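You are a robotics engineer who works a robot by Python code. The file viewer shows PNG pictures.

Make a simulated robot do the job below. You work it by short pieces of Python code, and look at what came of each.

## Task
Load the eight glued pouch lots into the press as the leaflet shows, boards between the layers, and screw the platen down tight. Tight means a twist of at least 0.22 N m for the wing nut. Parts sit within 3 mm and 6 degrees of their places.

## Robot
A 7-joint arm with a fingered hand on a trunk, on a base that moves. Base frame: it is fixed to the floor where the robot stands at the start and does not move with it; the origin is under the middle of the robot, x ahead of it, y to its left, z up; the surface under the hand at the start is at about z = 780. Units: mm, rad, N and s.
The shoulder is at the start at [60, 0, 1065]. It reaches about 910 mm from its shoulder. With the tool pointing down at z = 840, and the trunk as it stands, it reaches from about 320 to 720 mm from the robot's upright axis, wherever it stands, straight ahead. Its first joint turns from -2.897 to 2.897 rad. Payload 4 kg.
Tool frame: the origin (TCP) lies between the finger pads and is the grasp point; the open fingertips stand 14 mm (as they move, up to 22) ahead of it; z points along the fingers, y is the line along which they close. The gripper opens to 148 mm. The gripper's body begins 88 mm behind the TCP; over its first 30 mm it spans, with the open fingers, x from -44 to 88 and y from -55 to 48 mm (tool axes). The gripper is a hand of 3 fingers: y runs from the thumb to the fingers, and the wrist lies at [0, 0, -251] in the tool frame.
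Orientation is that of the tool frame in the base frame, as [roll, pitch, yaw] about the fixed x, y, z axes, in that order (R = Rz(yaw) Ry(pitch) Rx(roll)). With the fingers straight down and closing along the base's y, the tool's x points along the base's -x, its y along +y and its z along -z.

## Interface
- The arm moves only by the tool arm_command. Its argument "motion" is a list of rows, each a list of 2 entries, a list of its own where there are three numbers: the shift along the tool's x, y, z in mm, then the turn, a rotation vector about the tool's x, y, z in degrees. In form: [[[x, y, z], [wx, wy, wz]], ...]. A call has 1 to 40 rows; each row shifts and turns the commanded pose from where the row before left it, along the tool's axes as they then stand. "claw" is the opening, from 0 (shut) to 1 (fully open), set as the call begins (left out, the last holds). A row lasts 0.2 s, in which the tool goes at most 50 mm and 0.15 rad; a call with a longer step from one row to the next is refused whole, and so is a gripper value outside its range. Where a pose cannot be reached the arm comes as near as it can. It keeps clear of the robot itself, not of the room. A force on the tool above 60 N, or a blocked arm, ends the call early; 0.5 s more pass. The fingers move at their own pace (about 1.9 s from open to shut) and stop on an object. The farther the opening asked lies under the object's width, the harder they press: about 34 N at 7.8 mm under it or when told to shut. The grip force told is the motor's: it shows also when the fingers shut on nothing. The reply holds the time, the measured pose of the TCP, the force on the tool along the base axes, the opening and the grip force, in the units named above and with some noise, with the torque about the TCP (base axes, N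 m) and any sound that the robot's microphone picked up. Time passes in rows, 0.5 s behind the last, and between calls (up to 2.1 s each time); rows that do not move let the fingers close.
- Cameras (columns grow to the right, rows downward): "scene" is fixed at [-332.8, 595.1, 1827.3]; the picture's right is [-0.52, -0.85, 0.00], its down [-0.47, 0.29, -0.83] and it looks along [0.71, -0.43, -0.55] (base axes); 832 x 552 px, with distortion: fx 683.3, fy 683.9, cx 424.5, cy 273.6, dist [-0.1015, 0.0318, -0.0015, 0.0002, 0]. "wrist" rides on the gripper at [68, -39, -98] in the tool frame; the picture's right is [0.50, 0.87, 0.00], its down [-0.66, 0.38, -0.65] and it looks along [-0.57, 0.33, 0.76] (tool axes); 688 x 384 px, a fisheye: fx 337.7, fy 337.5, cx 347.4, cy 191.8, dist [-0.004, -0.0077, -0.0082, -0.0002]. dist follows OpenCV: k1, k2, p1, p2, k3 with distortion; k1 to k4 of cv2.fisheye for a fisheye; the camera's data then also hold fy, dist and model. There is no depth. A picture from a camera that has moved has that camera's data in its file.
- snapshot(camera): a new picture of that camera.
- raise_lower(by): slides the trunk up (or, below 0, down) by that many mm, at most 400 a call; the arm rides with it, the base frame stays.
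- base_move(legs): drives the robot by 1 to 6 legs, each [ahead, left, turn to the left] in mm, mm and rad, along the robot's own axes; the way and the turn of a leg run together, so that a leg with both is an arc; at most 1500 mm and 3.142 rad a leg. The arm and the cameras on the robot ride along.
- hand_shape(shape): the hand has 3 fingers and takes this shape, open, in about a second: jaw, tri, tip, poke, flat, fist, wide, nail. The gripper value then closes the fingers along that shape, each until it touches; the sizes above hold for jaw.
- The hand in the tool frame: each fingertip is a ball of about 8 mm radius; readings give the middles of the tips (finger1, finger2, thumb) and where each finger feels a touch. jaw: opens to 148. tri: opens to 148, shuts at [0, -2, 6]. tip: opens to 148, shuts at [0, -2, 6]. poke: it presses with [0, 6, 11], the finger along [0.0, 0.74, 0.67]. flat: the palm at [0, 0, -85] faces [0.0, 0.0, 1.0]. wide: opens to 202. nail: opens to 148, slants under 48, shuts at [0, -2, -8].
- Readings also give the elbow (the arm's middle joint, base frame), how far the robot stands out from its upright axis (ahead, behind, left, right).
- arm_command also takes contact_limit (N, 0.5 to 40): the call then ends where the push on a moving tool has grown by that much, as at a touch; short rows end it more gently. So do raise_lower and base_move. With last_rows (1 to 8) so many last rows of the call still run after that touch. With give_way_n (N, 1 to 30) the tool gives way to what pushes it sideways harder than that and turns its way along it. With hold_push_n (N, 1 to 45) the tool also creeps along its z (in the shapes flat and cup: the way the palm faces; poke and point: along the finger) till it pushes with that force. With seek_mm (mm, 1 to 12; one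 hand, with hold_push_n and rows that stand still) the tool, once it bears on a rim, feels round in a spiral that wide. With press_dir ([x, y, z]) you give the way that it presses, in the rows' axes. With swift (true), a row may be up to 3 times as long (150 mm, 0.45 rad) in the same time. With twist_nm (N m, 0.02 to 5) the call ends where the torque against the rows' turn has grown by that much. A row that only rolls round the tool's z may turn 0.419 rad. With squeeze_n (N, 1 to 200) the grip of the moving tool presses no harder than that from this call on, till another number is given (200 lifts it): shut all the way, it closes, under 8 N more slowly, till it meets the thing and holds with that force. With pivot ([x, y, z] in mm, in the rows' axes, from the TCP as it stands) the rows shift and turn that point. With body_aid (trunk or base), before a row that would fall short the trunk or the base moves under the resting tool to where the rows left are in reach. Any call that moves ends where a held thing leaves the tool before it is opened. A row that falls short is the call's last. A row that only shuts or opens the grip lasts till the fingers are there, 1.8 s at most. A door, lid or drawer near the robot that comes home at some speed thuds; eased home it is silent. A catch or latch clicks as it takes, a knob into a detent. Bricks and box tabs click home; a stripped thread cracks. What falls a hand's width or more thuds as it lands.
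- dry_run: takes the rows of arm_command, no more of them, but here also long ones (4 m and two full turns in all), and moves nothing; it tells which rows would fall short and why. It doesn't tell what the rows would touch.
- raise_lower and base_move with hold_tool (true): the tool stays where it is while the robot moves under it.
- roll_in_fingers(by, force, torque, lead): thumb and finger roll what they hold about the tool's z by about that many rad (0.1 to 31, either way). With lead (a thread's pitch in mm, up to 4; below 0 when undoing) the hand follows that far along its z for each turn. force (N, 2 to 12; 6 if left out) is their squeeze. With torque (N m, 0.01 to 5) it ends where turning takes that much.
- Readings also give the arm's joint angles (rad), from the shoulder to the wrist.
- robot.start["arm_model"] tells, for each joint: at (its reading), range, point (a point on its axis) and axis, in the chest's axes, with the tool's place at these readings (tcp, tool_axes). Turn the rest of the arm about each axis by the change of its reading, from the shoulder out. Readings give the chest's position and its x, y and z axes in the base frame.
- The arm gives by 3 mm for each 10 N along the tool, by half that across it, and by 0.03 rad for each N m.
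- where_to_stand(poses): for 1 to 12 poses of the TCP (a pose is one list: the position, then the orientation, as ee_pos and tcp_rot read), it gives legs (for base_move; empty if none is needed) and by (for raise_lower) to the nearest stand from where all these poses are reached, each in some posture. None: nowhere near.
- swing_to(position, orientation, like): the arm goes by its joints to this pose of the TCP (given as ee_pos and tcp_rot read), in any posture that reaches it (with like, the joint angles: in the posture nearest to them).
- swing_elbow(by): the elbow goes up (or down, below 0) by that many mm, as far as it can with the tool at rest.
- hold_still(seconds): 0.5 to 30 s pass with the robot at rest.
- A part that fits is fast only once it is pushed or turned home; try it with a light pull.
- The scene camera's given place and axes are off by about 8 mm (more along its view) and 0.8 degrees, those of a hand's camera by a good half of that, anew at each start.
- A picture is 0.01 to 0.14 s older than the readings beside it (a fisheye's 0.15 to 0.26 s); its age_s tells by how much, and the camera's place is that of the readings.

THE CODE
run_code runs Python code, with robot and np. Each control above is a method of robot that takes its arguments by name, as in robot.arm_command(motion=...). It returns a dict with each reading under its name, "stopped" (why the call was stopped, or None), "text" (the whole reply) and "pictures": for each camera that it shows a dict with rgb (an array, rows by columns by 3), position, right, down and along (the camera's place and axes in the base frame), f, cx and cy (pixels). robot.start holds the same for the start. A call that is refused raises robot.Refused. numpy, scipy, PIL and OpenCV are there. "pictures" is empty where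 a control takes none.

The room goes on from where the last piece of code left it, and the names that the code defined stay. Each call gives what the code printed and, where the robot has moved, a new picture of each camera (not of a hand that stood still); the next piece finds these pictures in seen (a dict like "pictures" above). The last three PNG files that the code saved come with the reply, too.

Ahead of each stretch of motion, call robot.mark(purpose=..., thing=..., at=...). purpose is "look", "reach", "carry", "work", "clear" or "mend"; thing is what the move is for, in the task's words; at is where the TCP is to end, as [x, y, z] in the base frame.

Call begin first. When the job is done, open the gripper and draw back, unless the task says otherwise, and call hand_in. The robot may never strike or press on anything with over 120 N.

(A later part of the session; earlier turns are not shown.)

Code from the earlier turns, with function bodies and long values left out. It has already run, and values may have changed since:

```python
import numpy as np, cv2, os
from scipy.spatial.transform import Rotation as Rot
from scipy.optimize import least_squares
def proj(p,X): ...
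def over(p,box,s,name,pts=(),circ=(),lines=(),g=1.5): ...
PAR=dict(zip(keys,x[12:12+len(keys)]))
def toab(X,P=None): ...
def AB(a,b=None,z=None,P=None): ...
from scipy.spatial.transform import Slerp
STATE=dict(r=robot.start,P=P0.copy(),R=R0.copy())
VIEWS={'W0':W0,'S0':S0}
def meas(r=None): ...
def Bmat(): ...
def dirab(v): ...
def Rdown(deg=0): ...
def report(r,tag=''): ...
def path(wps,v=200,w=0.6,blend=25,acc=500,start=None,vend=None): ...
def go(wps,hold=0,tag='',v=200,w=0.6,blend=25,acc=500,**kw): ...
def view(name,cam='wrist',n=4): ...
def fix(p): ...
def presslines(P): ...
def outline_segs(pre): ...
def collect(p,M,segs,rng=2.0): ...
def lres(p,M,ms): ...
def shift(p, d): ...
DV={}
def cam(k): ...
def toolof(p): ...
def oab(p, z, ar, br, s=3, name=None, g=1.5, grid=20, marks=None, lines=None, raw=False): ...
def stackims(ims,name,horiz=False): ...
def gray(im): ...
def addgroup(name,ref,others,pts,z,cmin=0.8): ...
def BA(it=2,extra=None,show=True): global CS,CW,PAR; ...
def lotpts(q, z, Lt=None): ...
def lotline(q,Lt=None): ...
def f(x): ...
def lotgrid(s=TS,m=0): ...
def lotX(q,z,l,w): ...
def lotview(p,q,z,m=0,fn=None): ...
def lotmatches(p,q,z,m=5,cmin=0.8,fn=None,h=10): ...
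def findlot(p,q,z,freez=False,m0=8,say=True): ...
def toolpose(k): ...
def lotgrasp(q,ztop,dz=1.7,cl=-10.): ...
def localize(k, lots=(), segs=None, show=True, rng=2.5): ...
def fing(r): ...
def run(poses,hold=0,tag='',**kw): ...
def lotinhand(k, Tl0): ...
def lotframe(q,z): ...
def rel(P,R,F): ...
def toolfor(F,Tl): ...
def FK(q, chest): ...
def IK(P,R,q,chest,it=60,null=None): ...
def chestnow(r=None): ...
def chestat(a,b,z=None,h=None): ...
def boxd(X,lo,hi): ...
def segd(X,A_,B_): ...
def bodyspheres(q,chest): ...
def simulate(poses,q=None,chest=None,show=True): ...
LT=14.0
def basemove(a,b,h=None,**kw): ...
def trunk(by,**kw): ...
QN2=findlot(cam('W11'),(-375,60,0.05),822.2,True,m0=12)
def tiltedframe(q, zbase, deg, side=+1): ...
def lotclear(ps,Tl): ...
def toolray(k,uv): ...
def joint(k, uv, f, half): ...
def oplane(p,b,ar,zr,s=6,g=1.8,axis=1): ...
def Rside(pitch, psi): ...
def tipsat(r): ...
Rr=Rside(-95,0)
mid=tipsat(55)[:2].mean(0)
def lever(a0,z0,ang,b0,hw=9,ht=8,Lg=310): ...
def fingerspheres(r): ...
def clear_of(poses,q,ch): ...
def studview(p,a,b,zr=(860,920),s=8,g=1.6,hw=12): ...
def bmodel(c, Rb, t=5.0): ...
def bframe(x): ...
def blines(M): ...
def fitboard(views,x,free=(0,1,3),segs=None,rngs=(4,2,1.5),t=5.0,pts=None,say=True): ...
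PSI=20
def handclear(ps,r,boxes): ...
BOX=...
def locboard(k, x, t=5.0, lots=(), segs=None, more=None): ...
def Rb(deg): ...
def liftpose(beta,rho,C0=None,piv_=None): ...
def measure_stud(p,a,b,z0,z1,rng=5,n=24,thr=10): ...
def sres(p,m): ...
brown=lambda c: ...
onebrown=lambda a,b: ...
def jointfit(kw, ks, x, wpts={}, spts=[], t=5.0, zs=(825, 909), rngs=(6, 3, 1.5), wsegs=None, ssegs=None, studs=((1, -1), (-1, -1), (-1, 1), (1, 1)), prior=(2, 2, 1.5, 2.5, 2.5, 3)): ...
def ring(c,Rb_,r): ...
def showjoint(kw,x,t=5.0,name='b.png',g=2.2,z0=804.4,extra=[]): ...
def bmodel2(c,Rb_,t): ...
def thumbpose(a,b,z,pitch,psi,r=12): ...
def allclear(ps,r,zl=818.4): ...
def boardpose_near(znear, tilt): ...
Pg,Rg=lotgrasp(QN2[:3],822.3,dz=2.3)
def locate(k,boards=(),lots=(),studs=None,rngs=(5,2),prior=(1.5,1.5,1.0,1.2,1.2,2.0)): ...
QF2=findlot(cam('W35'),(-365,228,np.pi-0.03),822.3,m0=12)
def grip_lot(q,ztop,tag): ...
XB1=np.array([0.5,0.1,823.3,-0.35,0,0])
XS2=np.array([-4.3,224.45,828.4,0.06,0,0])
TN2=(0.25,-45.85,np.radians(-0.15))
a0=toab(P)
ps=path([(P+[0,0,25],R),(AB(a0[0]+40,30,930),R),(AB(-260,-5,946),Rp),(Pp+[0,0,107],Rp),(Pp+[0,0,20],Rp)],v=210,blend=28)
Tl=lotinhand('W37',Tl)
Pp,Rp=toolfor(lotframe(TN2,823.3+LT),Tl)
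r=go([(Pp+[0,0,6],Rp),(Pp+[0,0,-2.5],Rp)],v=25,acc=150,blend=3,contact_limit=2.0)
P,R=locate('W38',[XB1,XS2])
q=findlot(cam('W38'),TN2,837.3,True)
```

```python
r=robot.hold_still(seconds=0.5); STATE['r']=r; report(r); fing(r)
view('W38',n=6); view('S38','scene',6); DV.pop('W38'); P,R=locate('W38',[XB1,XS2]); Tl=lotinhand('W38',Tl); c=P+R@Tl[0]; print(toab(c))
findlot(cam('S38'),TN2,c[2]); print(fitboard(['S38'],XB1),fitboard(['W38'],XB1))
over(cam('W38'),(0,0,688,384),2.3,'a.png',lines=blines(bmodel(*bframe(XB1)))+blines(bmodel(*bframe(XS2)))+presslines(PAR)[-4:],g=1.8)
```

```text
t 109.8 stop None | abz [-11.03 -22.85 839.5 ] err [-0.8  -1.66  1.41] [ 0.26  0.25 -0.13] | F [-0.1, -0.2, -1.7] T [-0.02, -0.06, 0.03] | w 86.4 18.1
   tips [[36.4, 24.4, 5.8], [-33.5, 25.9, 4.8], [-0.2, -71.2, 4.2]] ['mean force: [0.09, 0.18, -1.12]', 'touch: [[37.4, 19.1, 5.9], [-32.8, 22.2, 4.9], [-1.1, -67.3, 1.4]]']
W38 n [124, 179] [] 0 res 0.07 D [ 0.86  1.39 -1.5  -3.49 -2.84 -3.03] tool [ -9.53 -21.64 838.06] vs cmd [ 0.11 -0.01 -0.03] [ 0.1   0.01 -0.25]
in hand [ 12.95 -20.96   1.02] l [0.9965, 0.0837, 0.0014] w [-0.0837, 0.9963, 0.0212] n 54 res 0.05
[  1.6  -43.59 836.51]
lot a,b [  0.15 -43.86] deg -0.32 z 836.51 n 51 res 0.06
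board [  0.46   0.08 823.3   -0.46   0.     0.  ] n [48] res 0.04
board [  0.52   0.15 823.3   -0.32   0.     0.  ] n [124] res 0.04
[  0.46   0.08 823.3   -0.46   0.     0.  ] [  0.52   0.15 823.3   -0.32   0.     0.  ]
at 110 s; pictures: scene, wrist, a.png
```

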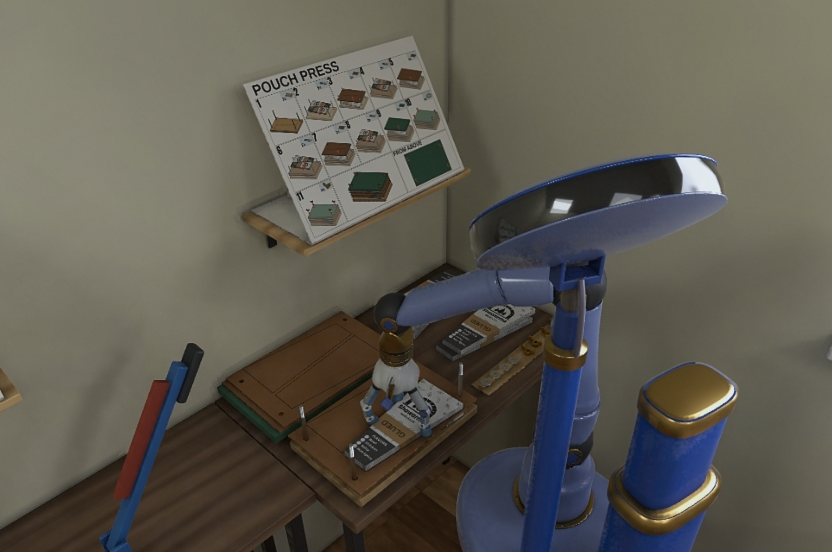

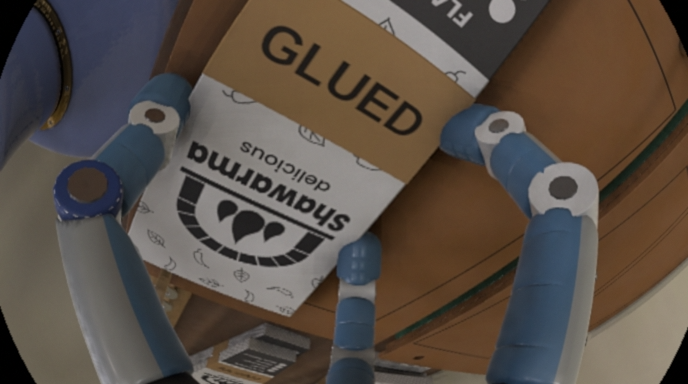

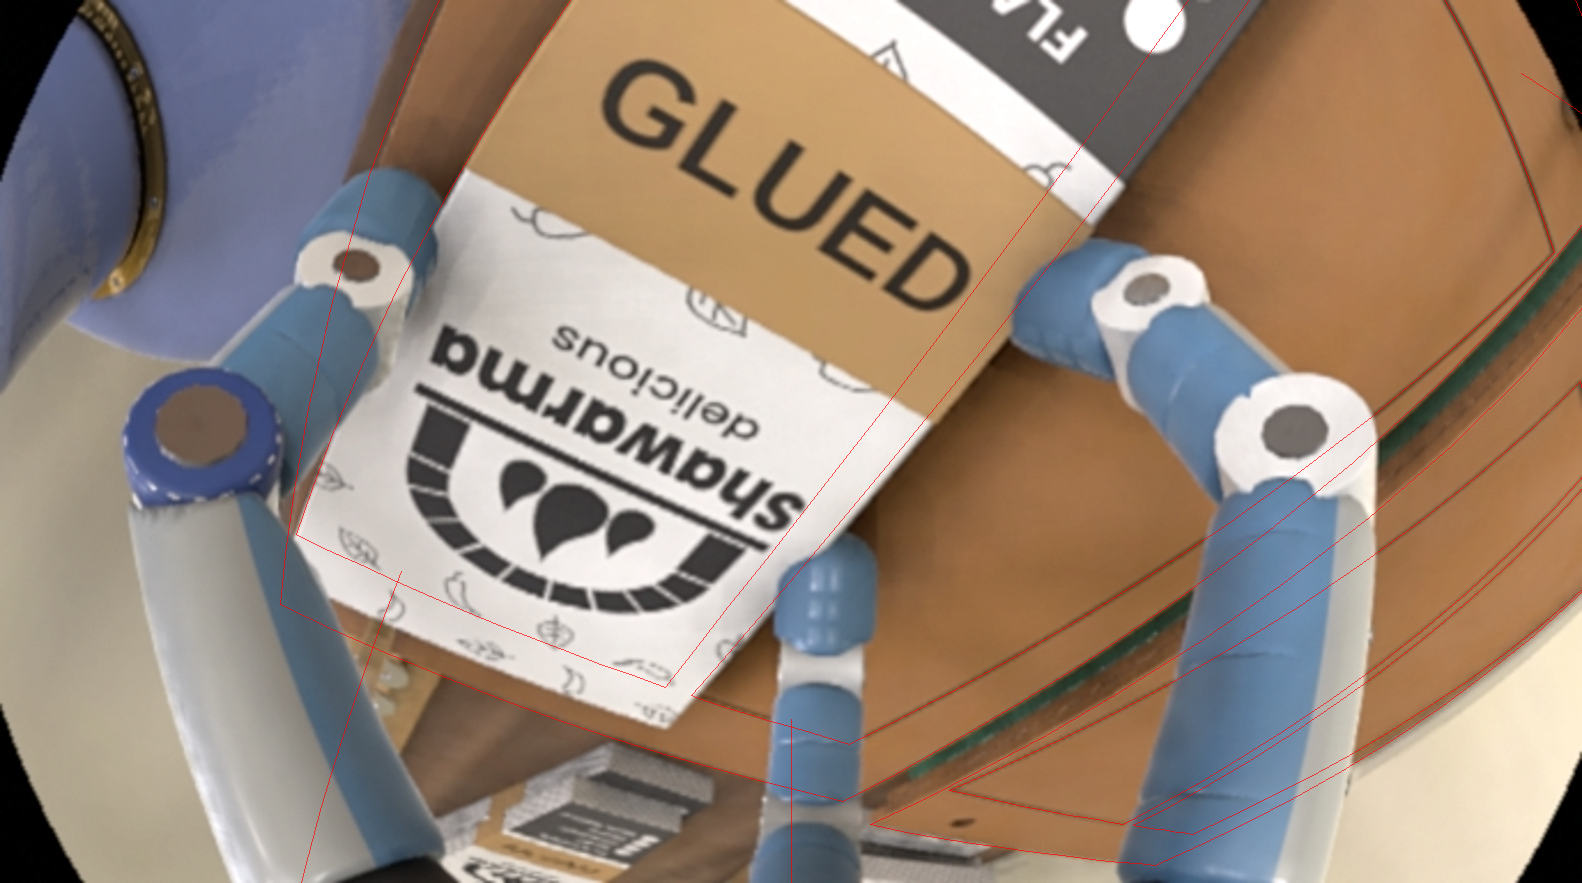

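```python
def lotjoint(kw,ks,Tl,boards=(),lots=(),studs=None):
    DV.setdefault(kw,np.zeros(6)); p0=fix(VIEWS[kw]); Ms=[bmodel(*bframe(x)) for x in boards]; s=cam(ks)
    for rng in(4,2):
        p=cam(kw); ms=[collect(p,M,outline_segs('o'),rng=rng) for M in Ms]; mm=[(q,z,lotmatches(p,q,z,rng)) for q,z in lots]; mm=[t_ for t_ in mm if len(t_[2])]
        mT=np.concatenate([measure_stud(p,i*PAR['sa'],j*PAR['sb'],*studs,rng=rng) for i in(-1,1) for j in(-1,1)]) if studs else np.zeros((0,7))
        def fn(d):
            P,R=toolof(shift(VIEWS[kw],d)); return lambda l,w:P+(Tl[0]+l[...,None]*Tl[1][:,0]+w[...,None]*Tl[1][:,1])@R.T
        mS=lotmatches(s,None,None,rng,fn=fn(DV[kw])).reshape(-1,4)
        def f(d):
            p=shift(p0,d); return np.concatenate([(proj(p,lotX(q,z,t_[:,0],t_[:,1]))-t_[:,2:]).ravel()/0.4 for q,z,t_ in mm]+[lres(p,M,m)/0.5 for M,m in zip(Ms,ms)]+[sres(p,mT)/0.4,(proj(s,fn(d)(mS[:,0],mS[:,1]))-mS[:,2:]).ravel()/0.15,d/[1.5,1.5,1,1.5,1.5,2]])
        sol=least_squares(f,DV[kw],loss='soft_l1' if rng==4 else 'cauchy'); DV[kw]=sol.x
    P,R=toolpose(kw); c=toab(P+R@Tl[0]); el=Bmat().T@R@Tl[1][:,0]; ew=Bmat().T@R@Tl[1][:,1]
    print(kw,'scene n',len(mS),'studs',len(mT),'D',DV[kw],'tool',toab(P),'lot',c,'deg',np.degrees(np.arctan2(el[1],el[0])).round(2),'tilts',np.degrees([el[2],ew[2]]))
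    return P,R,c
P,R,c=lotjoint('W38','S38',Tl,[XB1,XS2],studs=(830,905))
```

```text
W38 scene n 51 studs 2 D [ 0.39 -0.06 -0.43 -1.67  0.09  0.51] tool [-10.39 -22.49 838.85] lot [  0.68 -44.48 837.38] deg -0.24 tilts [0.01 0.01]
at 110 s; pictures: none, as the robot has not moved
```

```python
STATE['P'],STATE['R']=P,R
r=run([(P+dirab((-0.4,-1.3,0.2)),R),(P+dirab((-0.4,-1.3,-0.5)),R)])
robot.mark(purpose='clear',thing='third pouch lot',at=(P+[0,0,40]).tolist())
run([],hold=1,claw=0.98)
Pg,Rg=lotgrasp(QF2[:3],822.3,dz=2.2)
r=go([(P+[0,0,30],None),(AB(-30,-15,937),Rdown(0))],v=200,hold=1); view('S39','scene',6); L3=findlot(cam('S39'),TN2,837.3)
robot.mark(purpose='reach',thing='fourth pouch lot (far stack)',at=Pg.tolist())
ps=path([(AB(-260,15,937),Rg),(AB(-345,70,845),Rg),(Pg+[0,0,19],Rg)],v=220,blend=30); simulate(ps); allclear(ps,80,837.3)
```

```text
t 110.3 stop None | abz [-11.36 -23.15 839.1 ] err [ 0.76 -0.38  0.75] [-0.01 -0.07 -0.02] | F [1.4, -0.4, 0.1] T [-0.04, -0.05, 0.01] | w 86.4 18.2
    tips [[37.8, 23.9, 6.6], [-33.5, 25.9, 4.8], [-0.2, -71.2, 4.2]] ['touch: [[37.2, 18.1, 7.0], [-33.1, 21.1, 4.8], [-0.5, -66.9, 2.5]]']
 t 112.2 stop None | abz [-11.1  -22.98 838.6 ] err [ 0.86 -0.08  0.25] [-0.02  0.11 -0.08] | F [1.2, 0.7, 0.2] T [-0.04, 0.02, -0.03] | w 147.4 0.1
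    tips [[69.8, 40.4, 6.0], [-70.4, 41.3, 5.9], [-0.3, -81.9, 6.0]] ['mean force: [-0.13, 0.11, 0.26]']
 t 113.8 stop None | abz [-30.19 -16.22 936.8 ] err [-1.12 -0.5  -0.2 ] [-0.16 -0.08  0.27] | F [0.2, -0.4, -0.3] T [0.02, 0.03, -0.01] | w 145.8 0.1
    tips [[69.8, 40.4, 6.0], [-69.5, 40.5, 6.2], [0.2, -80.8, 5.6]] []
lot a,b [ -0.43 -46.38] deg -0.38 z 837.3 n 61 res 0.05
ik err 0.1 limit gap 0.42 {'shelf': (35, 11, 21), 'wall': (37, 14, 28), 'studs': (54, 14, 7)} q [-0.21  0.9  -0.77  0.82  0.58  1.59 -0.57] elbow [-195.  -35. 1059.]
studs/base/lots/table
 [[ 48.  33.  31.  11.  24.  21.  44.  71. 100. 111. 113. 125. 147. 166. 174.]
 [118. 118. 118. 118. 118. 118. 111.  99. 100. 110. 126. 151. 177. 189. 194.]
 [ 85.  85.  85.  85.  85.  95. 105. 111. 127. 145. 160. 174. 185. 198. 203.]
 [142. 142. 142. 142. 142. 142. 129. 102.  73.  53.  50.  50.  49.  49.  49.]]
at 114 s; pictures: scene, wrist
```

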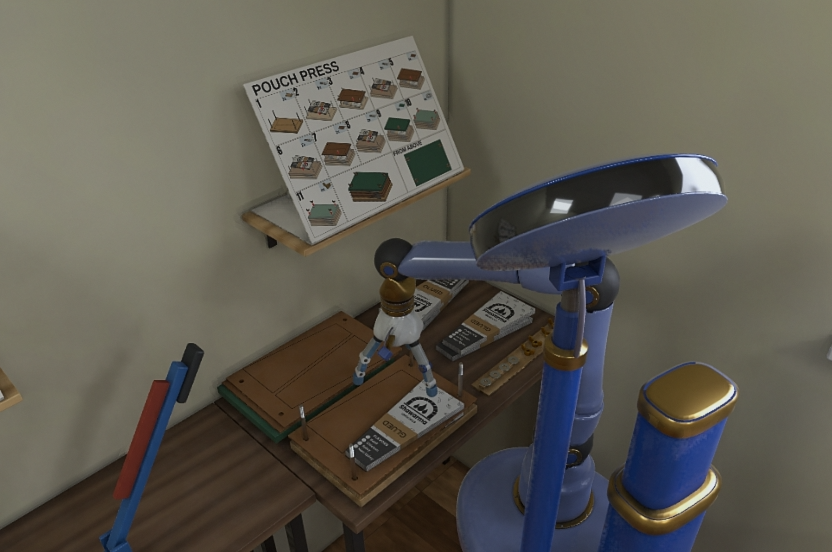

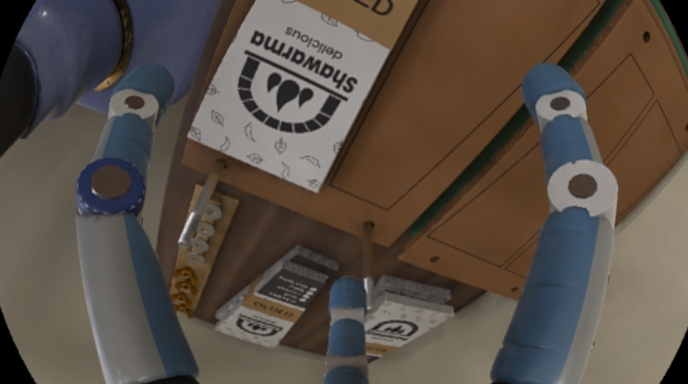

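```python
r=run(ps,hold=4); view('W40'); P,R=locate('W40',lots=[(QF2[:3],822.3)],rngs=(7,3,2))
assert np.linalg.norm(P-STATE['P'])<4
STATE['P']=0.5*(P+meas()[0])
Tl=grip_lot(QF2[:3],822.3,'W41')
TF2=(0.3,46.0,np.pi+np.radians(-0.15))
Pp,Rp=toolfor(tiltedframe(TF2,823.3,9.0),Tl); Pq,Rq=toolfor(lotframe(TF2,837.3),Tl)
robot.mark(purpose='carry',thing='fourth pouch lot to the far outline',at=Pp.tolist())
P,R=STATE['P'],STATE['R']; a0=toab(P)
ps=path([(P+[0,0,16],R),(AB(a0[0],85,845),R),(AB(-345,25,938),Rq),(AB(-230,20,948),Rq),(AB(-20,25,948),Rq),(AB(toab(Pp)[0],55,895),Rq),(Pp+[0,0,18],Rp)],v=200,blend=22); simulate(ps); print(lotclear(ps,Tl))
assert STATE['r']['gripper_force']>12 and lotclear(ps,Tl).min()>8
r=run(ps,hold=3); view('W42'); view('S42','scene',6); P,R=locate('W42',[XS2],[(L3[:3],837.3)]); Tl=lotinhand('W42',Tl); P,R,c=lotjoint('W42','S42',Tl,[XS2],[(L3[:3],837.3)],studs=(845,905)); print(toab(tiltedframe(TF2,823.3,9.0)[0]))
```

```text
t 117.7 stop None | abz [-356.67  243.63  844.4 ] err [-0.91  0.39  0.9 ] [-0.19 -0.2  -0.08] | F [-1.3, 0.4, -0.4] T [0.0, -0.01, -0.03] | w 145.8 0.1
    tips [[69.8, 40.4, 6.0], [-69.5, 40.5, 6.2], [0.2, -80.8, 5.6]] ['mean force: [0.28, 0.53, 0.17]']
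W40 n [] [46] 0 res 0.07 D [-0.59 -0.81  0.76 -1.88 -0.67  1.02] tool [-358.35  242.83  843.69] vs cmd [-1.07 -1.57  0.19] [-0.28 -0.27 -0.  ]
 t 119.1 stop None | abz [-357.87  247.24  824.9 ] err [ 1.44 -0.18  0.4 ] [-0.19 -0.2  -0.08] | F [0.7, 0.0, -0.4] T [-0.01, 0.0, 0.01] | w 145.8 0.1
    tips [[69.8, 40.4, 6.0], [-69.5, 40.5, 6.2], [0.2, -80.8, 5.6]] []
 t 122.0 stop None | abz [-357.78  247.26  825.  ] err [ 1.44 -0.08  0.5 ] [-0.19 -0.2  -0.08] | F [0.2, 0.1, 0.2] T [0.02, -0.03, 0.02] | w 104.7 0.1
    tips [[45.8, 28.7, 5.7], [-50.4, 30.7, 6.2], [-0.3, -71.7, 5.9]] ['mean force: [0.16, 0.1, 0.06]', 'touch: [[46.2, 21.1, 5.1], -, [1.3, -65.7, 4.1]]']
 t 123.3 stop None | abz [-357.9   247.33  824.9 ] err [ 1.54 -0.18  0.4 ] [-0.19 -0.2  -0.08] | F [-0.2, -0.5, 0.4] T [0.04, -0.06, 0.01] | w 85.3 18.3
    tips [[31.6, 26.8, 5.2], [-35.1, 26.1, 5.6], [-0.1, -68.8, 4.3]] ['mean force: [0.34, -0.14, 0.22]', 'touch: [[33.0, 21.5, 4.6], [-35.0, 21.2, 6.6], [1.0, -63.5, 4.7]]']
lot a,b [-368.47  227.18] deg 176.88 z 821.39 n 45 res 0.06
in hand [-10.93 -18.79   2.33] l [-0.9971, 0.0757, 0.0061] w [-0.0757, -0.9971, -0.0058] n 45 res 0.06
ik err 0.2 limit gap 0.45 {'shelf': (22, 19, 24), 'wall': (36, 0, 28), 'studs': (54, 0, 7)} q [-1.05  0.33 -0.53  1.61  0.22  1.39  0.28] elbow [ -69. -203. 1178.]
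[135. 120. 103.  98.  95.  94.  88.  82.  62.  29.  21.  25.  28.  30.  32.  35.  31.  18.  20.  21.  21.]
 t 128.2 stop None | abz [  9.55  69.04 861.1 ] err [0.66 0.19 0.02] [-0.12 -0.38 -0.1 ] | F [0.0, -0.2, -2.0] T [0.01, -0.01, 0.03] | w 85.4 17.8
    tips [[32.2, 25.5, 5.0], [-36.4, 22.8, 6.1], [-0.2, -70.5, 4.5]] ['mean force: [-0.26, -0.08, -1.01]', 'touch: [[31.9, 20.1, 5.6], [-35.6, 17.9, 5.2], [1.5, -67.4, 2.8]]']
W42 n [254] [19] 0 res 0.02 D [-0.87  0.16 -0.51  0.44  0.87  0.58] tool [ 10.11  69.36 860.55] vs cmd [ 0.57  1.01 -0.53] [-0.08 -0.3  -0.04]
in hand [-10.65 -21.87   1.64] l [-0.9976, 0.0692, 0.0037] w [-0.0692, -0.9975, -0.0133] n 44 res 0.06
W42 scene n 56 studs 13 D [-1.05 -0.   -0.56  0.82  0.22  1.15] tool [ 10.03  69.27 860.5 ] lot [  1.    46.67 862.07] deg -179.72 tilts [-0.63  9.03]
[  0.02  48.68 843.6 ]
at 128 s; pictures: scene, wrist
```

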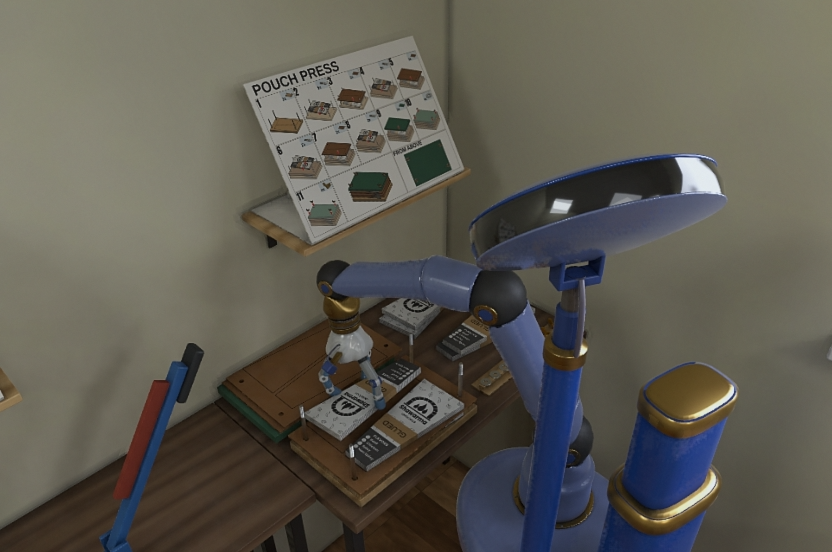

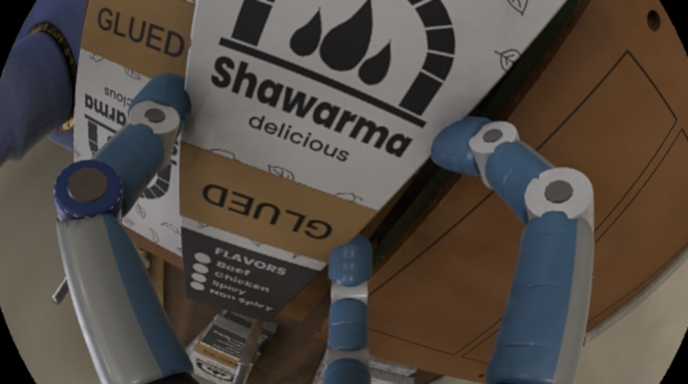

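```python
STATE['P'],STATE['R']=P,R
Pp,Rp=toolfor(tiltedframe(TF2,823.3,9.0),Tl)
r=go([(Pp+[0,0,8],Rp),(Pp+[0,0,-2],Rp)],v=25,acc=150,blend=3,contact_limit=2.0); STATE['R']=Rp
view('W43'); view('S43','scene',6); P,R=locate('W43',[XS2],[(L3[:3],837.3)]); Tl=lotinhand('W43',Tl); P,R,c=lotjoint('W43','S43',Tl,[XS2],[(L3[:3],837.3)],studs=(845,905)); print(toab(tiltedframe(TF2,823.3,9.0)[0]))
```

```text
t 130.0 stop stopped in row 5: the force on the tool changed by as much as was asked; the commanded pose now lies on the row's line, as far along as the tool got | abz [  8.61  70.55 842.2 ] err [-0.5  -0.74  2.07] [-0.04  0.41  0.08] | F [0.0, -0.5, -1.1] T [0.04, -0.02, 0.02] | w 85.4 18.2
    tips [[32.2, 25.5, 5.0], [-35.7, 23.3, 5.2], [-0.2, -71.0, 4.7]] ['touch: [[32.1, 20.2, 5.2], [-36.1, 18.1, 4.3], [1.4, -67.3, 2.9]]', "stopped in row 5: the force on the tool changed by as much as was asked; the commanded pose now lies on the row's line, as far along as the tool got"]
W43 n [225] [18] 0 res 0.02 D [-0.3  -0.07  0.18 -0.44  1.04  1.22] tool [  8.65  70.43 841.93] vs cmd [ 0.04 -0.12 -0.27] [-0.11  0.4   0.13]
in hand [-10.71 -21.98   1.55] l [-0.9977, 0.0678, 0.0046] w [-0.0678, -0.9976, -0.0112] n 44 res 0.06
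W43 scene n 54 studs 18 D [-0.42 -0.13  0.13 -0.39  0.55  1.57] tool [  8.63  70.37 841.9 ] lot [ -0.66  47.76 843.62] deg 179.87 tilts [-1.    9.18]
[  0.02  48.68 843.6 ]
at 130 s; pictures: scene, wrist
```

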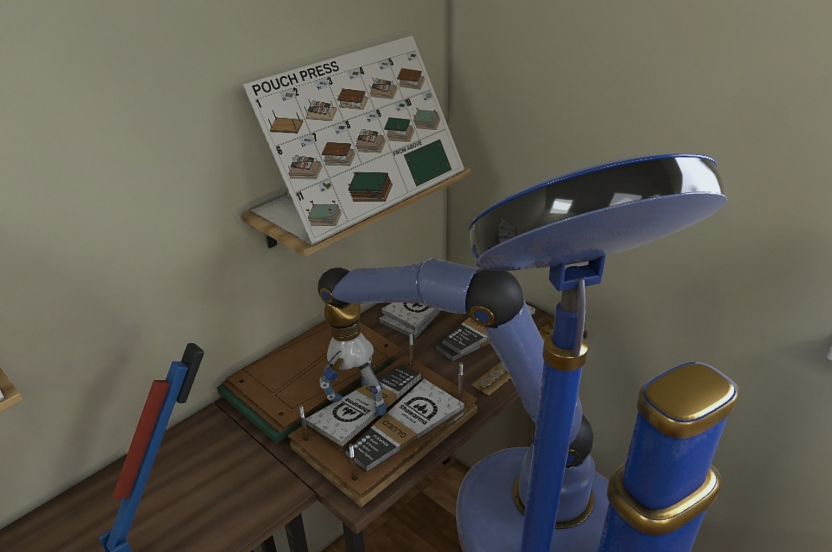

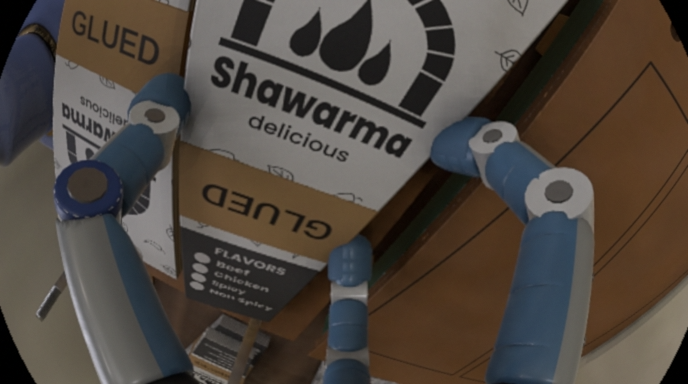

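```python
STATE['P']=P
robot.mark(purpose='clear',thing='fourth pouch lot',at=(P+[0,0,25]).tolist())
r=run([(P+dirab((0.5,0.4,0)),Rp)])
r=run([],hold=2,claw=0.94); view('S44','scene',6); L4=findlot(cam('S44'),TF2,837.3); findlot(cam('S44'),TN2,837.3)
```

```text
t 130.6 stop None | abz [  8.98  71.48 841.6 ] err [ 0.73  0.04 -0.3 ] [-0.04  0.41  0.08] | F [0.9, -0.2, -0.3] T [0.03, -0.07, -0.01] | w 85.4 17.7
    tips [[32.2, 25.5, 5.0], [-35.7, 23.3, 5.2], [-0.2, -71.0, 4.7]] ['touch: [[32.8, 19.6, 4.5], [-36.8, 17.8, 4.9], [1.1, -66.7, 3.2]]']
 t 132.7 stop None | abz [  8.74  71.21 841.9 ] err [ 0.53 -0.26  0.  ] [-0.05  0.47  0.08] | F [-0.5, -1.3, 0.5] T [-0.02, 0.0, 0.01] | w 139.6 0.0
    tips [[67.4, 39.5, 6.1], [-68.0, 39.4, 6.6], [0.3, -77.7, 6.2]] ['mean force: [-0.16, -0.08, 0.33]', 'touch: [[71.1, 46.0, 7.3], -, -]']
lot a,b [ 0.54 45.31] deg 179.84 z 837.3 n 56 res 0.05
lot a,b [ -0.46 -46.37] deg -0.39 z 837.3 n 65 res 0.06
at 133 s; pictures: scene, wrist
```

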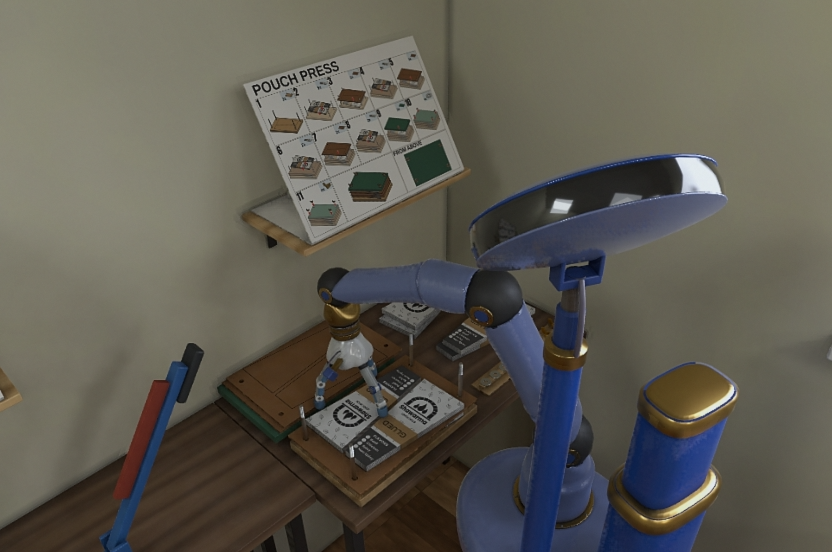

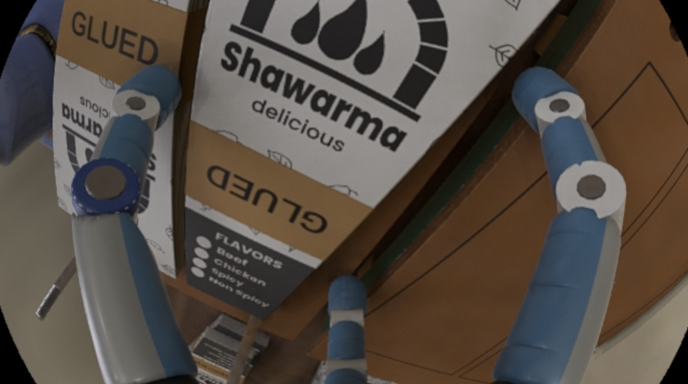

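```python
P,R=STATE['P'],STATE['R']
r=go([(P+dirab((0,-1,23)),R)],v=120)
XS2=fitboard(['S44'],XS2)
Pr0=AB(XS2[0]-164-10.5,XS2[1],823.4+9.8)-Rr@mid; Pr1=AB(-109.0,XS2[1]-2,823.4+9.8)-Rr@mid
robot.mark(purpose='reach',thing='second board, right edge',at=Pr0.tolist())
ps=path([(AB(-25,175,860),Rside(-91,55)),(Pr0+[0,0,9],Rr)],v=180,w=0.7); simulate(ps); allclear(ps,70,837.3)
r=run(ps,hold=4,claw=0.635); view('W45'); P,R=locate('W45',[XS2]); print(toab(P+np.array(r['fingertips'])@R.T))
```

```text
t 133.6 stop None | abz [  8.12  68.96 865.5 ] err [-0.51 -1.2   0.6 ] [-0.05  0.47  0.08] | F [0.1, 0.8, -0.5] T [-0.02, -0.02, 0.0] | w 139.5 0.1
    tips [[67.4, 39.5, 6.1], [-68.0, 39.4, 6.6], [0.3, -77.7, 6.2]] []
board [ -4.38 224.45 828.4    0.06   0.     0.  ] n [122] res 0.05
ik err 0.1 limit gap 0.55 {'shelf': (19, 4, 21), 'wall': (15, 12, 29)} q [-0.66  0.69 -0.76  1.2   0.54  1.45  1.24] elbow [ -88.  -89. 1115.]
studs/base/lots/table
 [[70. 72. 83. 90. 95. 90. 84. 81. 80. 81. 84. 88. 90.]
 [41. 44. 49. 46. 44. 48. 56. 65. 63. 62. 62. 65. 66.]
 [ 9. 16. 16. 13. 14. 26. 38. 51. 60. 65. 72. 79. 81.]
 [65. 65. 65. 65. 65. 63. 61. 59. 58. 56. 55. 53. 53.]]
 t 137.0 stop None | abz [-151.2   224.66  850.5 ] err [-0.    0.84 -0.07] [0.03 0.19 0.17] | F [-0.2, 0.4, 0.0] T [0.01, 0.01, 0.02] | w 93.0 0.1
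    tips [[47.1, 26.1, 5.2], [-47.5, 28.5, 6.9], [-0.1, -54.7, 6.4]] ['mean force: [-0.08, -0.47, -0.01]']
W45 n [250] [] 0 res 0.02 D [ 0.63 -0.65  0.43 -0.34 -0.11  0.72] tool [-151.81  226.98  850.32] vs cmd [ 0.2   2.54 -0.26] [0.   0.13 0.16]
[[-177.2   274.15  842.74]
 [-179.75  179.55  841.04]
 [ -96.76  226.69  848.75]]
at 137 s; pictures: scene, wrist
```

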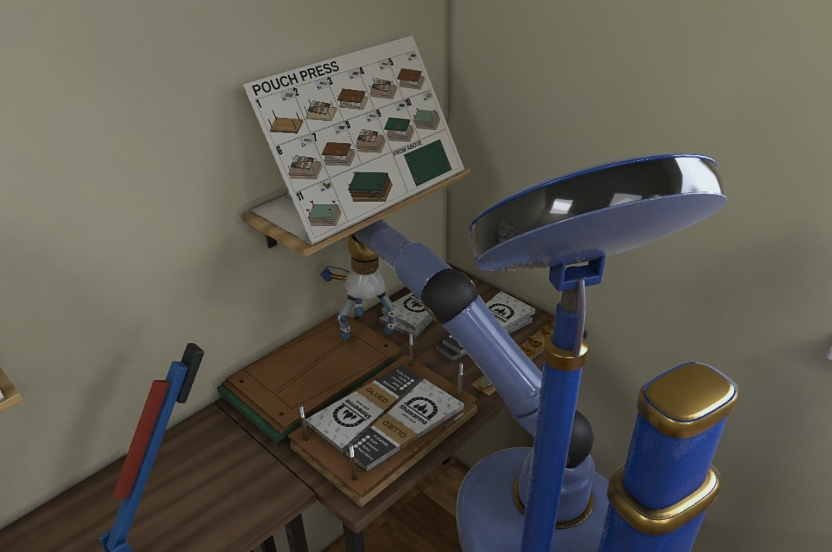

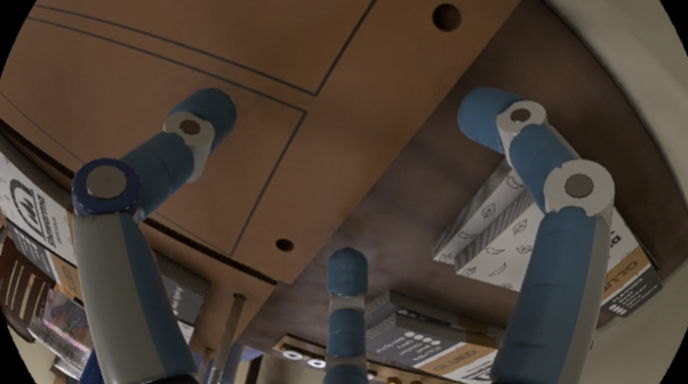

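```python
STATE['P'],STATE['R']=P,R
robot.mark(purpose='work',thing='second board, slide it to overhang at the left',at=Pr1.tolist())
r=go([(Pr0,Rr),(Pr1,Rr)],v=60,acc=200,blend=3)
robot.mark(purpose='reach',thing='second board, left edge',at=AB(195,224,832).tolist())
r=go([(STATE['P']+dirab((-2,0,18)),None)],v=100,claw=0.216)
view('S46','scene',6); XB=fitboard(['S46'],[60,223,828.4,0])
r=basemove(30,-400); STATE['R']=Rr; view('W47'); P,R=locate('W47',[XB]); STATE['P']=P; print(r['joint angles'],toab(r['elbow']))
def pinchplan(XB,zb,depth=27,al=20,r_=24,gap=8):
    th=np.array([0,-r_,6.]); Rk=Rside(-al,PSI); Tk=np.array([XB[0]+164-depth,XB[1],zb-8-gap])
    return AB(Tk+[depth+14,-6,0])-Rk@th,AB(Tk)-Rk@th,Rk
Pa,Pk,Rk=pinchplan(XB,823.4)
BOX['board']=((-104,120,823.4),(XB[0]+164,327,828.4))
ps=path([(Pa+dirab((-75,14,43)),Rside(-32,PSI)),(Pa+dirab((-10,5,37)),Rk),(Pa+[0,0,20],Rk),(Pa,Rk)],v=140,w=0.6,blend=9); simulate(ps); print(handclear(ps,24,BOX))
```

```text
t 139.1 stop None | abz [-81.57 219.72 842.6 ] err [-2.76 -0.18  1.03] [-0.12  0.08 -0.  ] | F [1.0, -2.0, 2.2] T [-0.07, 0.03, 0.0] | w 94.2 0.1
    tips [[48.3, 27.5, 6.0], [-47.8, 26.7, 5.2], [-0.1, -54.7, 6.4]] ['touch: [[48.6, 23.9, 11.7], [-48.3, 23.3, 12.4], -]']
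 t 140.0 stop None | abz [-82.88 219.57 858.5 ] err [-3.1   0.44 -1.07] [-0.12  0.08 -0.12] | F [-0.2, 0.3, -0.1] T [0.03, 0.01, -0.01] | w 46.6 2.5
    tips [[27.8, 16.3, 6.1], [-27.7, 15.3, 5.9], [-0.3, -31.0, 5.6]] []
board [ 60.58 223.52 828.4    0.22   0.     0.  ] n [174] res 0.04
base t 142.3 stop None | abz [ 81.73 190.03 859.  ] err [-75.4  151.24  -0.57] [-0.23  0.05 -0.12] | F [0.9, 0.0, 1.0] T [0.01, 0.02, -0.01] | w 32.0 0.1
   robot (array([  29.14, -405.58]), np.float64(-0.26354468465348824)) [641.0, 320.0, 324.0, 321.0]
W47 n [300] [] 0 res 0.05 D [ 2.14 -0.82  0.08 -1.79 -0.73  1.24] tool [ 81.75 191.32 858.7 ] vs cmd [ 0.02  1.29 -0.3 ] [-0.11  0.07  0.05]
[-0.775, 0.663, -0.737, 1.19, 0.517, 1.457, 1.386] [  99.17 -134.44 1118.7 ]
ik err 0.1 limit gap 0.27 {'shelf': (26, 0, 24), 'wall': (46, 2, 29), 'table': (31, 14, 29), 'lever': (24, 12, 21), 'sealer': (22, 14, 24)} q [-1.22  1.37 -1.04  0.49 -0.2   1.72  1.69] elbow [ 266. -126.  919.]
{'board': (np.float64(4.3), 14, 6), 'platen': (np.float64(22.8), 10, 12), 'table': (np.float64(4.7), 14, 16)}
at 142 s; pictures: scene, wrist
```

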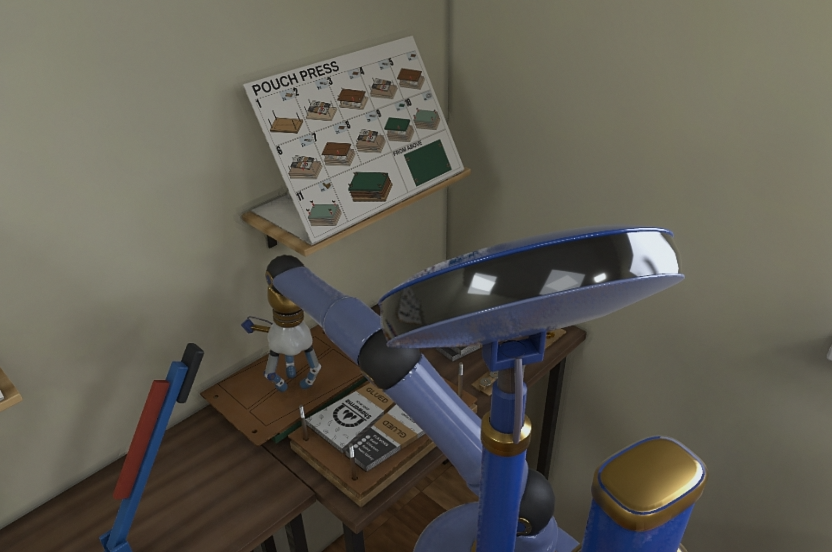

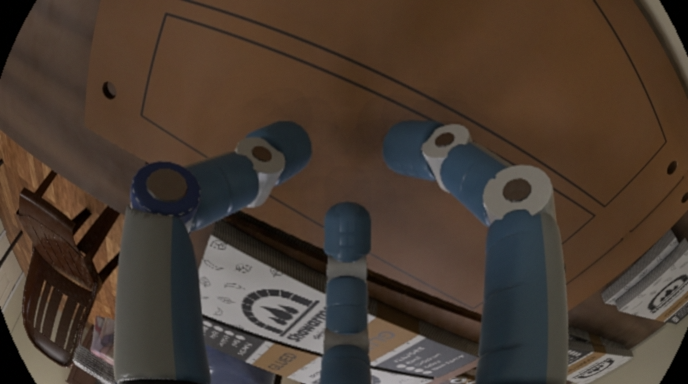

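```python
view('S47','scene',6)
stackims([oab(cam('W47'),823.4,(-180,240),(110,335),3.6,g=2.2),oab(cam('S46'),823.4,(-180,240),(110,335),3.6,g=2.0)],'a.png')
stackims([oplane(cam(k),121.3,(-200,240),(775,842),3.6) for k in('S44','S46','S47')],'b.png')
```

```text
at 142 s; pictures: a.png, b.png
```

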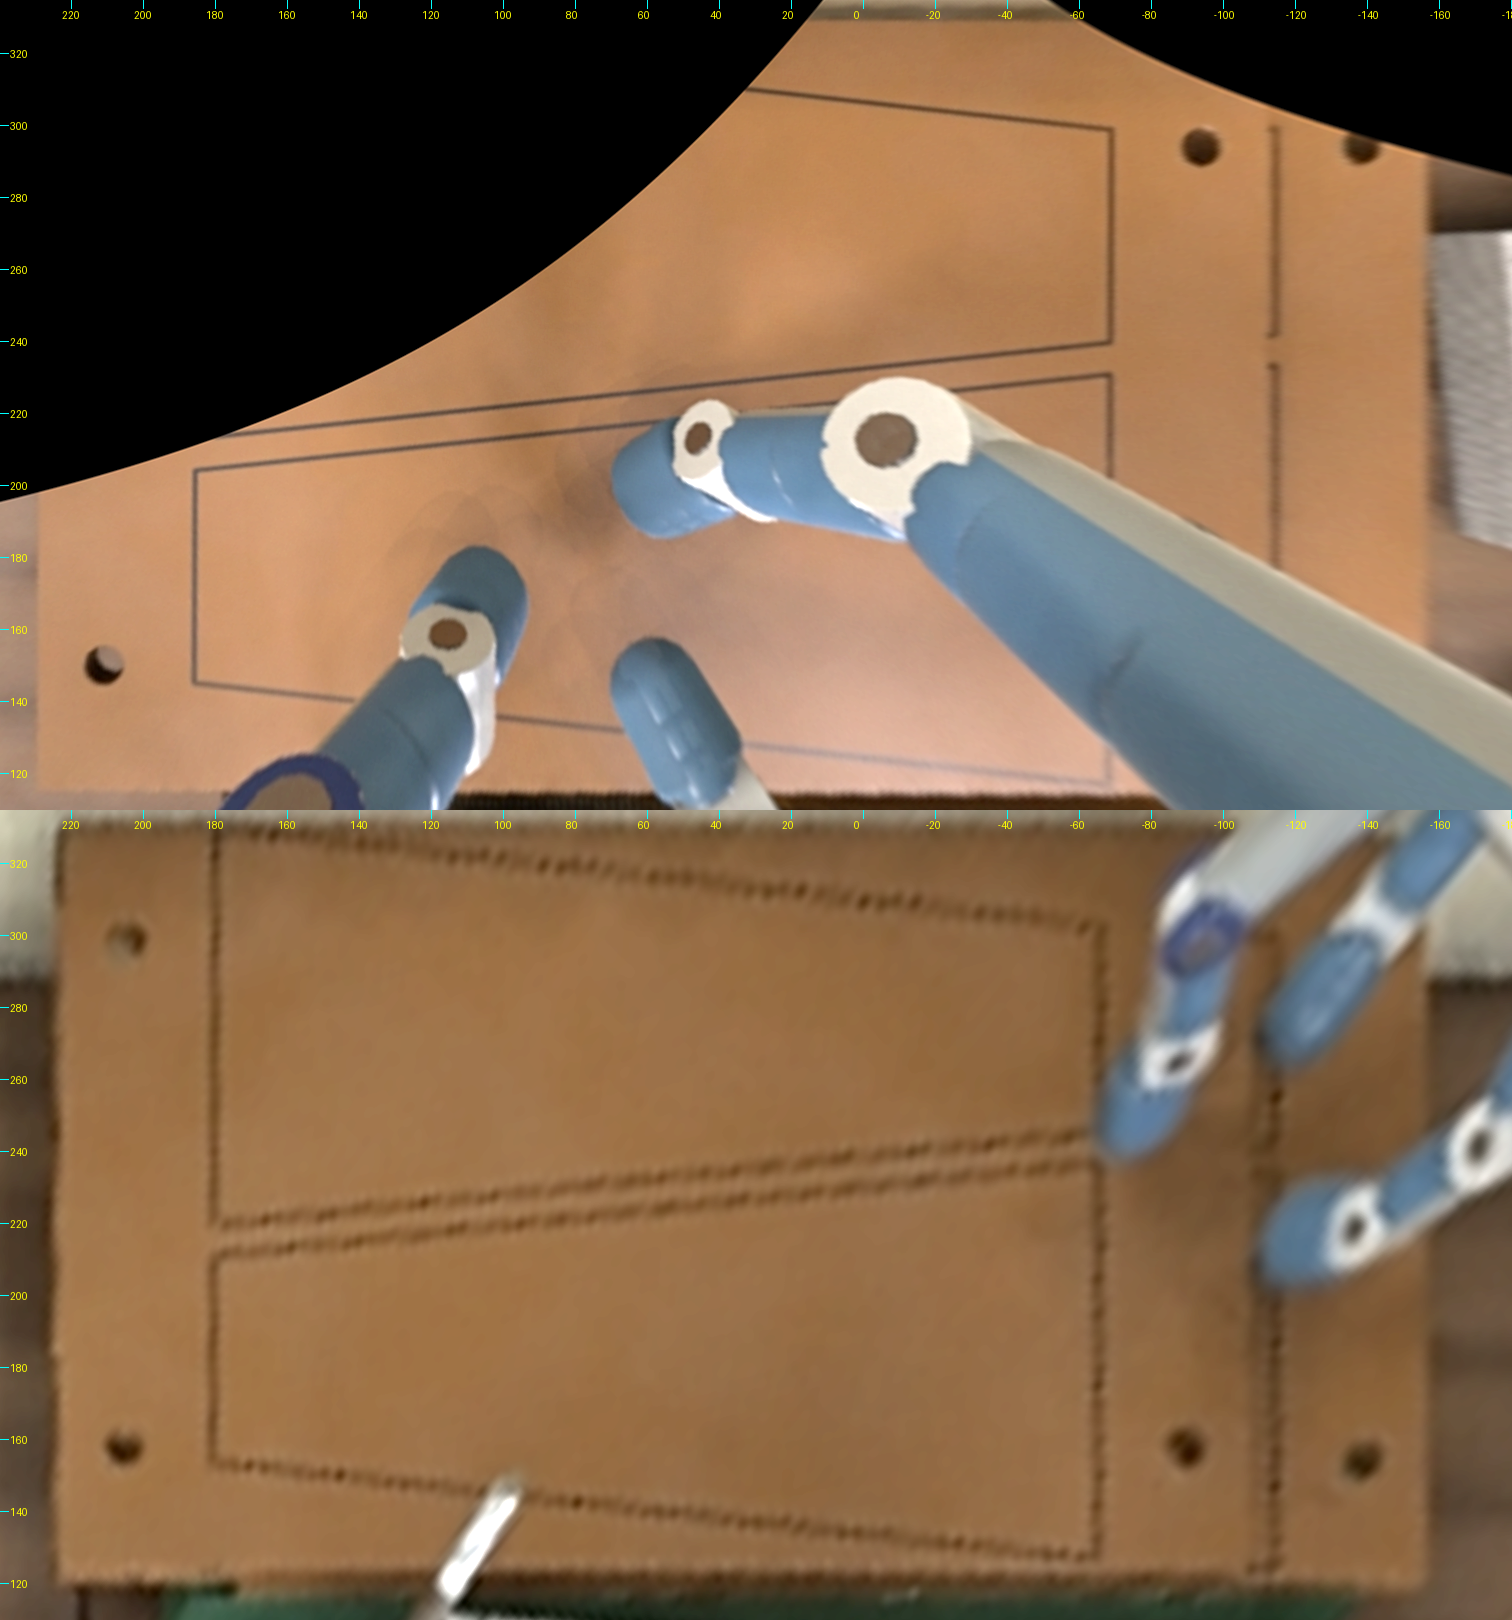

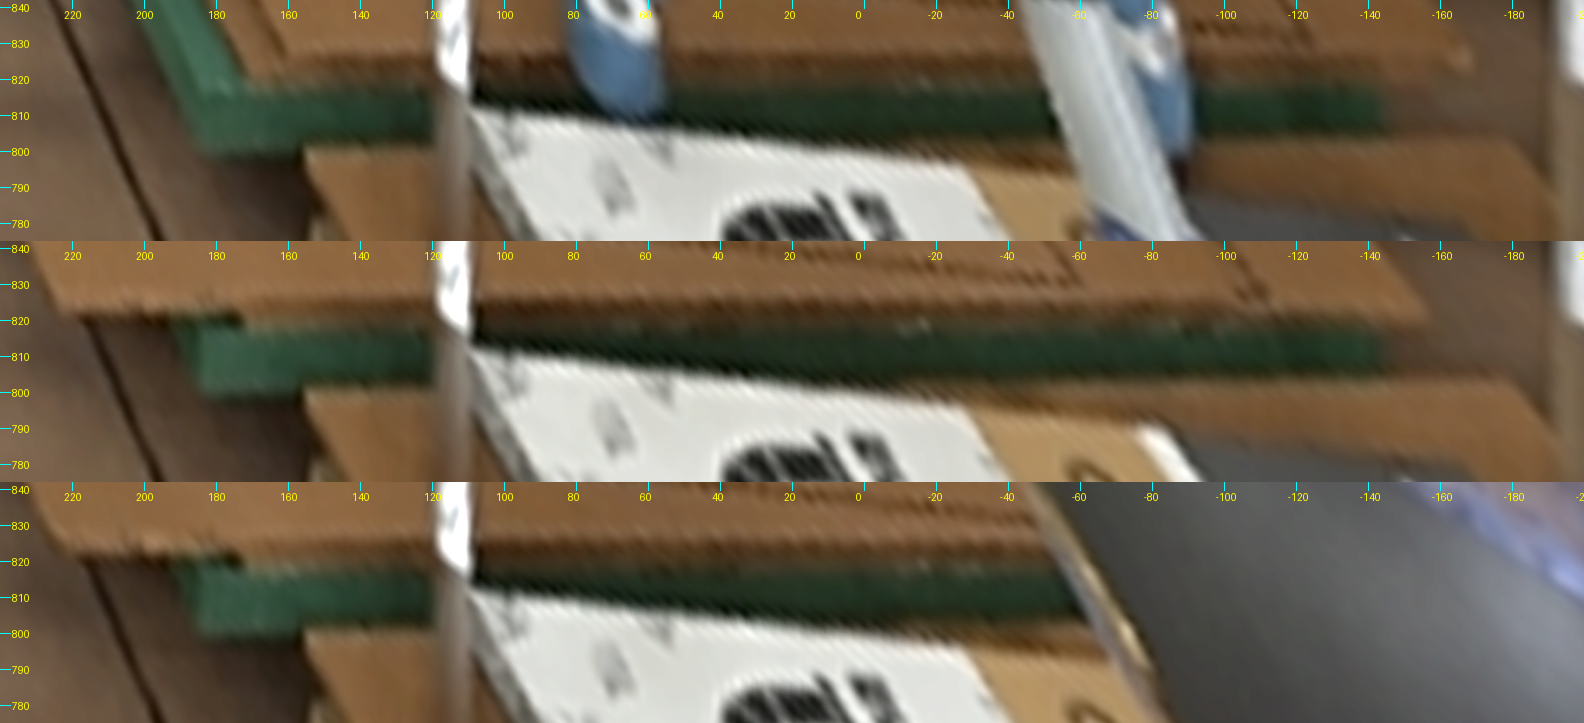

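```python
Pa,Pk,Rk=pinchplan(XB,823.4,al=21,gap=6.5)
ps=path([(Pa+dirab((-75,14,43)),Rside(-32,PSI)),(Pa+dirab((-12,5,37)),Rk)],v=140,w=0.6,blend=9); simulate(ps); print(handclear(ps,24,BOX))
r=run(ps,hold=3); print(r['joint angles'],toab(r['elbow'])); view('W48'); P,R=locate('W48',[XB],studs=(845,905))
STATE['P']=0.5*(P+meas()[0]); STATE['R']=Slerp([0,1],Rot.from_matrix([STATE['R'],R]))(0.7).as_matrix()
ps=path([(Pa+[0,0,22],Rk),(Pa,Rk)],v=80,blend=8); simulate(ps); print(handclear(ps,24,BOX))
```

```text
ik err 0.1 limit gap 0.29 {'shelf': (25, 0, 24), 'wall': (46, 2, 29), 'lever': (24, 13, 21), 'sealer': (56, 13, 24)} q [-1.21  1.31 -1.05  0.51 -0.21  1.72  1.63] elbow [ 260. -124.  942.]
{'board': (np.float64(7.9), 12, 13), 'platen': (np.float64(24.3), 11, 12), 'table': (np.float64(44.2), 13, 16)}
 t 145.8 stop None | abz [225.94 222.72 870.9 ] err [-1.38  1.87  0.44] [ 0.13  0.09 -0.03] | F [0.2, 1.0, -0.5] T [-0.01, 0.02, 0.01] | w 32.1 0.1
    tips [[21.4, 12.2, 6.5], [-20.7, 11.5, 7.2], [-0.5, -23.6, 5.7]] ['mean force: [0.01, 0.13, 0.01]']
[-1.206, 1.299, -1.025, 0.504, -0.23, 1.721, 1.634] [ 259.92 -123.74  941.8 ]
W48 n [136] [] 61 res 0.06 D [ 0.89 -0.39 -0.85 -3.41  1.96 -1.13] tool [222.85 224.51 869.8 ] vs cmd [-0.91  0.96 -0.66] [-0.23  0.22  0.01]
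ik err 0.2 limit gap 0.26 {'table': (34, 3, 29), 'lever': (23, 0, 21), 'sealer': (26, 3, 24)} q [-1.22  1.36 -1.01  0.5  -0.21  1.72  1.7 ] elbow [ 265. -125.  923.]
{'board': (np.float64(4.6), 1, 12), 'platen': (np.float64(34.2), 3, 6), 'table': (np.float64(7.2), 3, 16)}
at 146 s; pictures: scene, wrist
```

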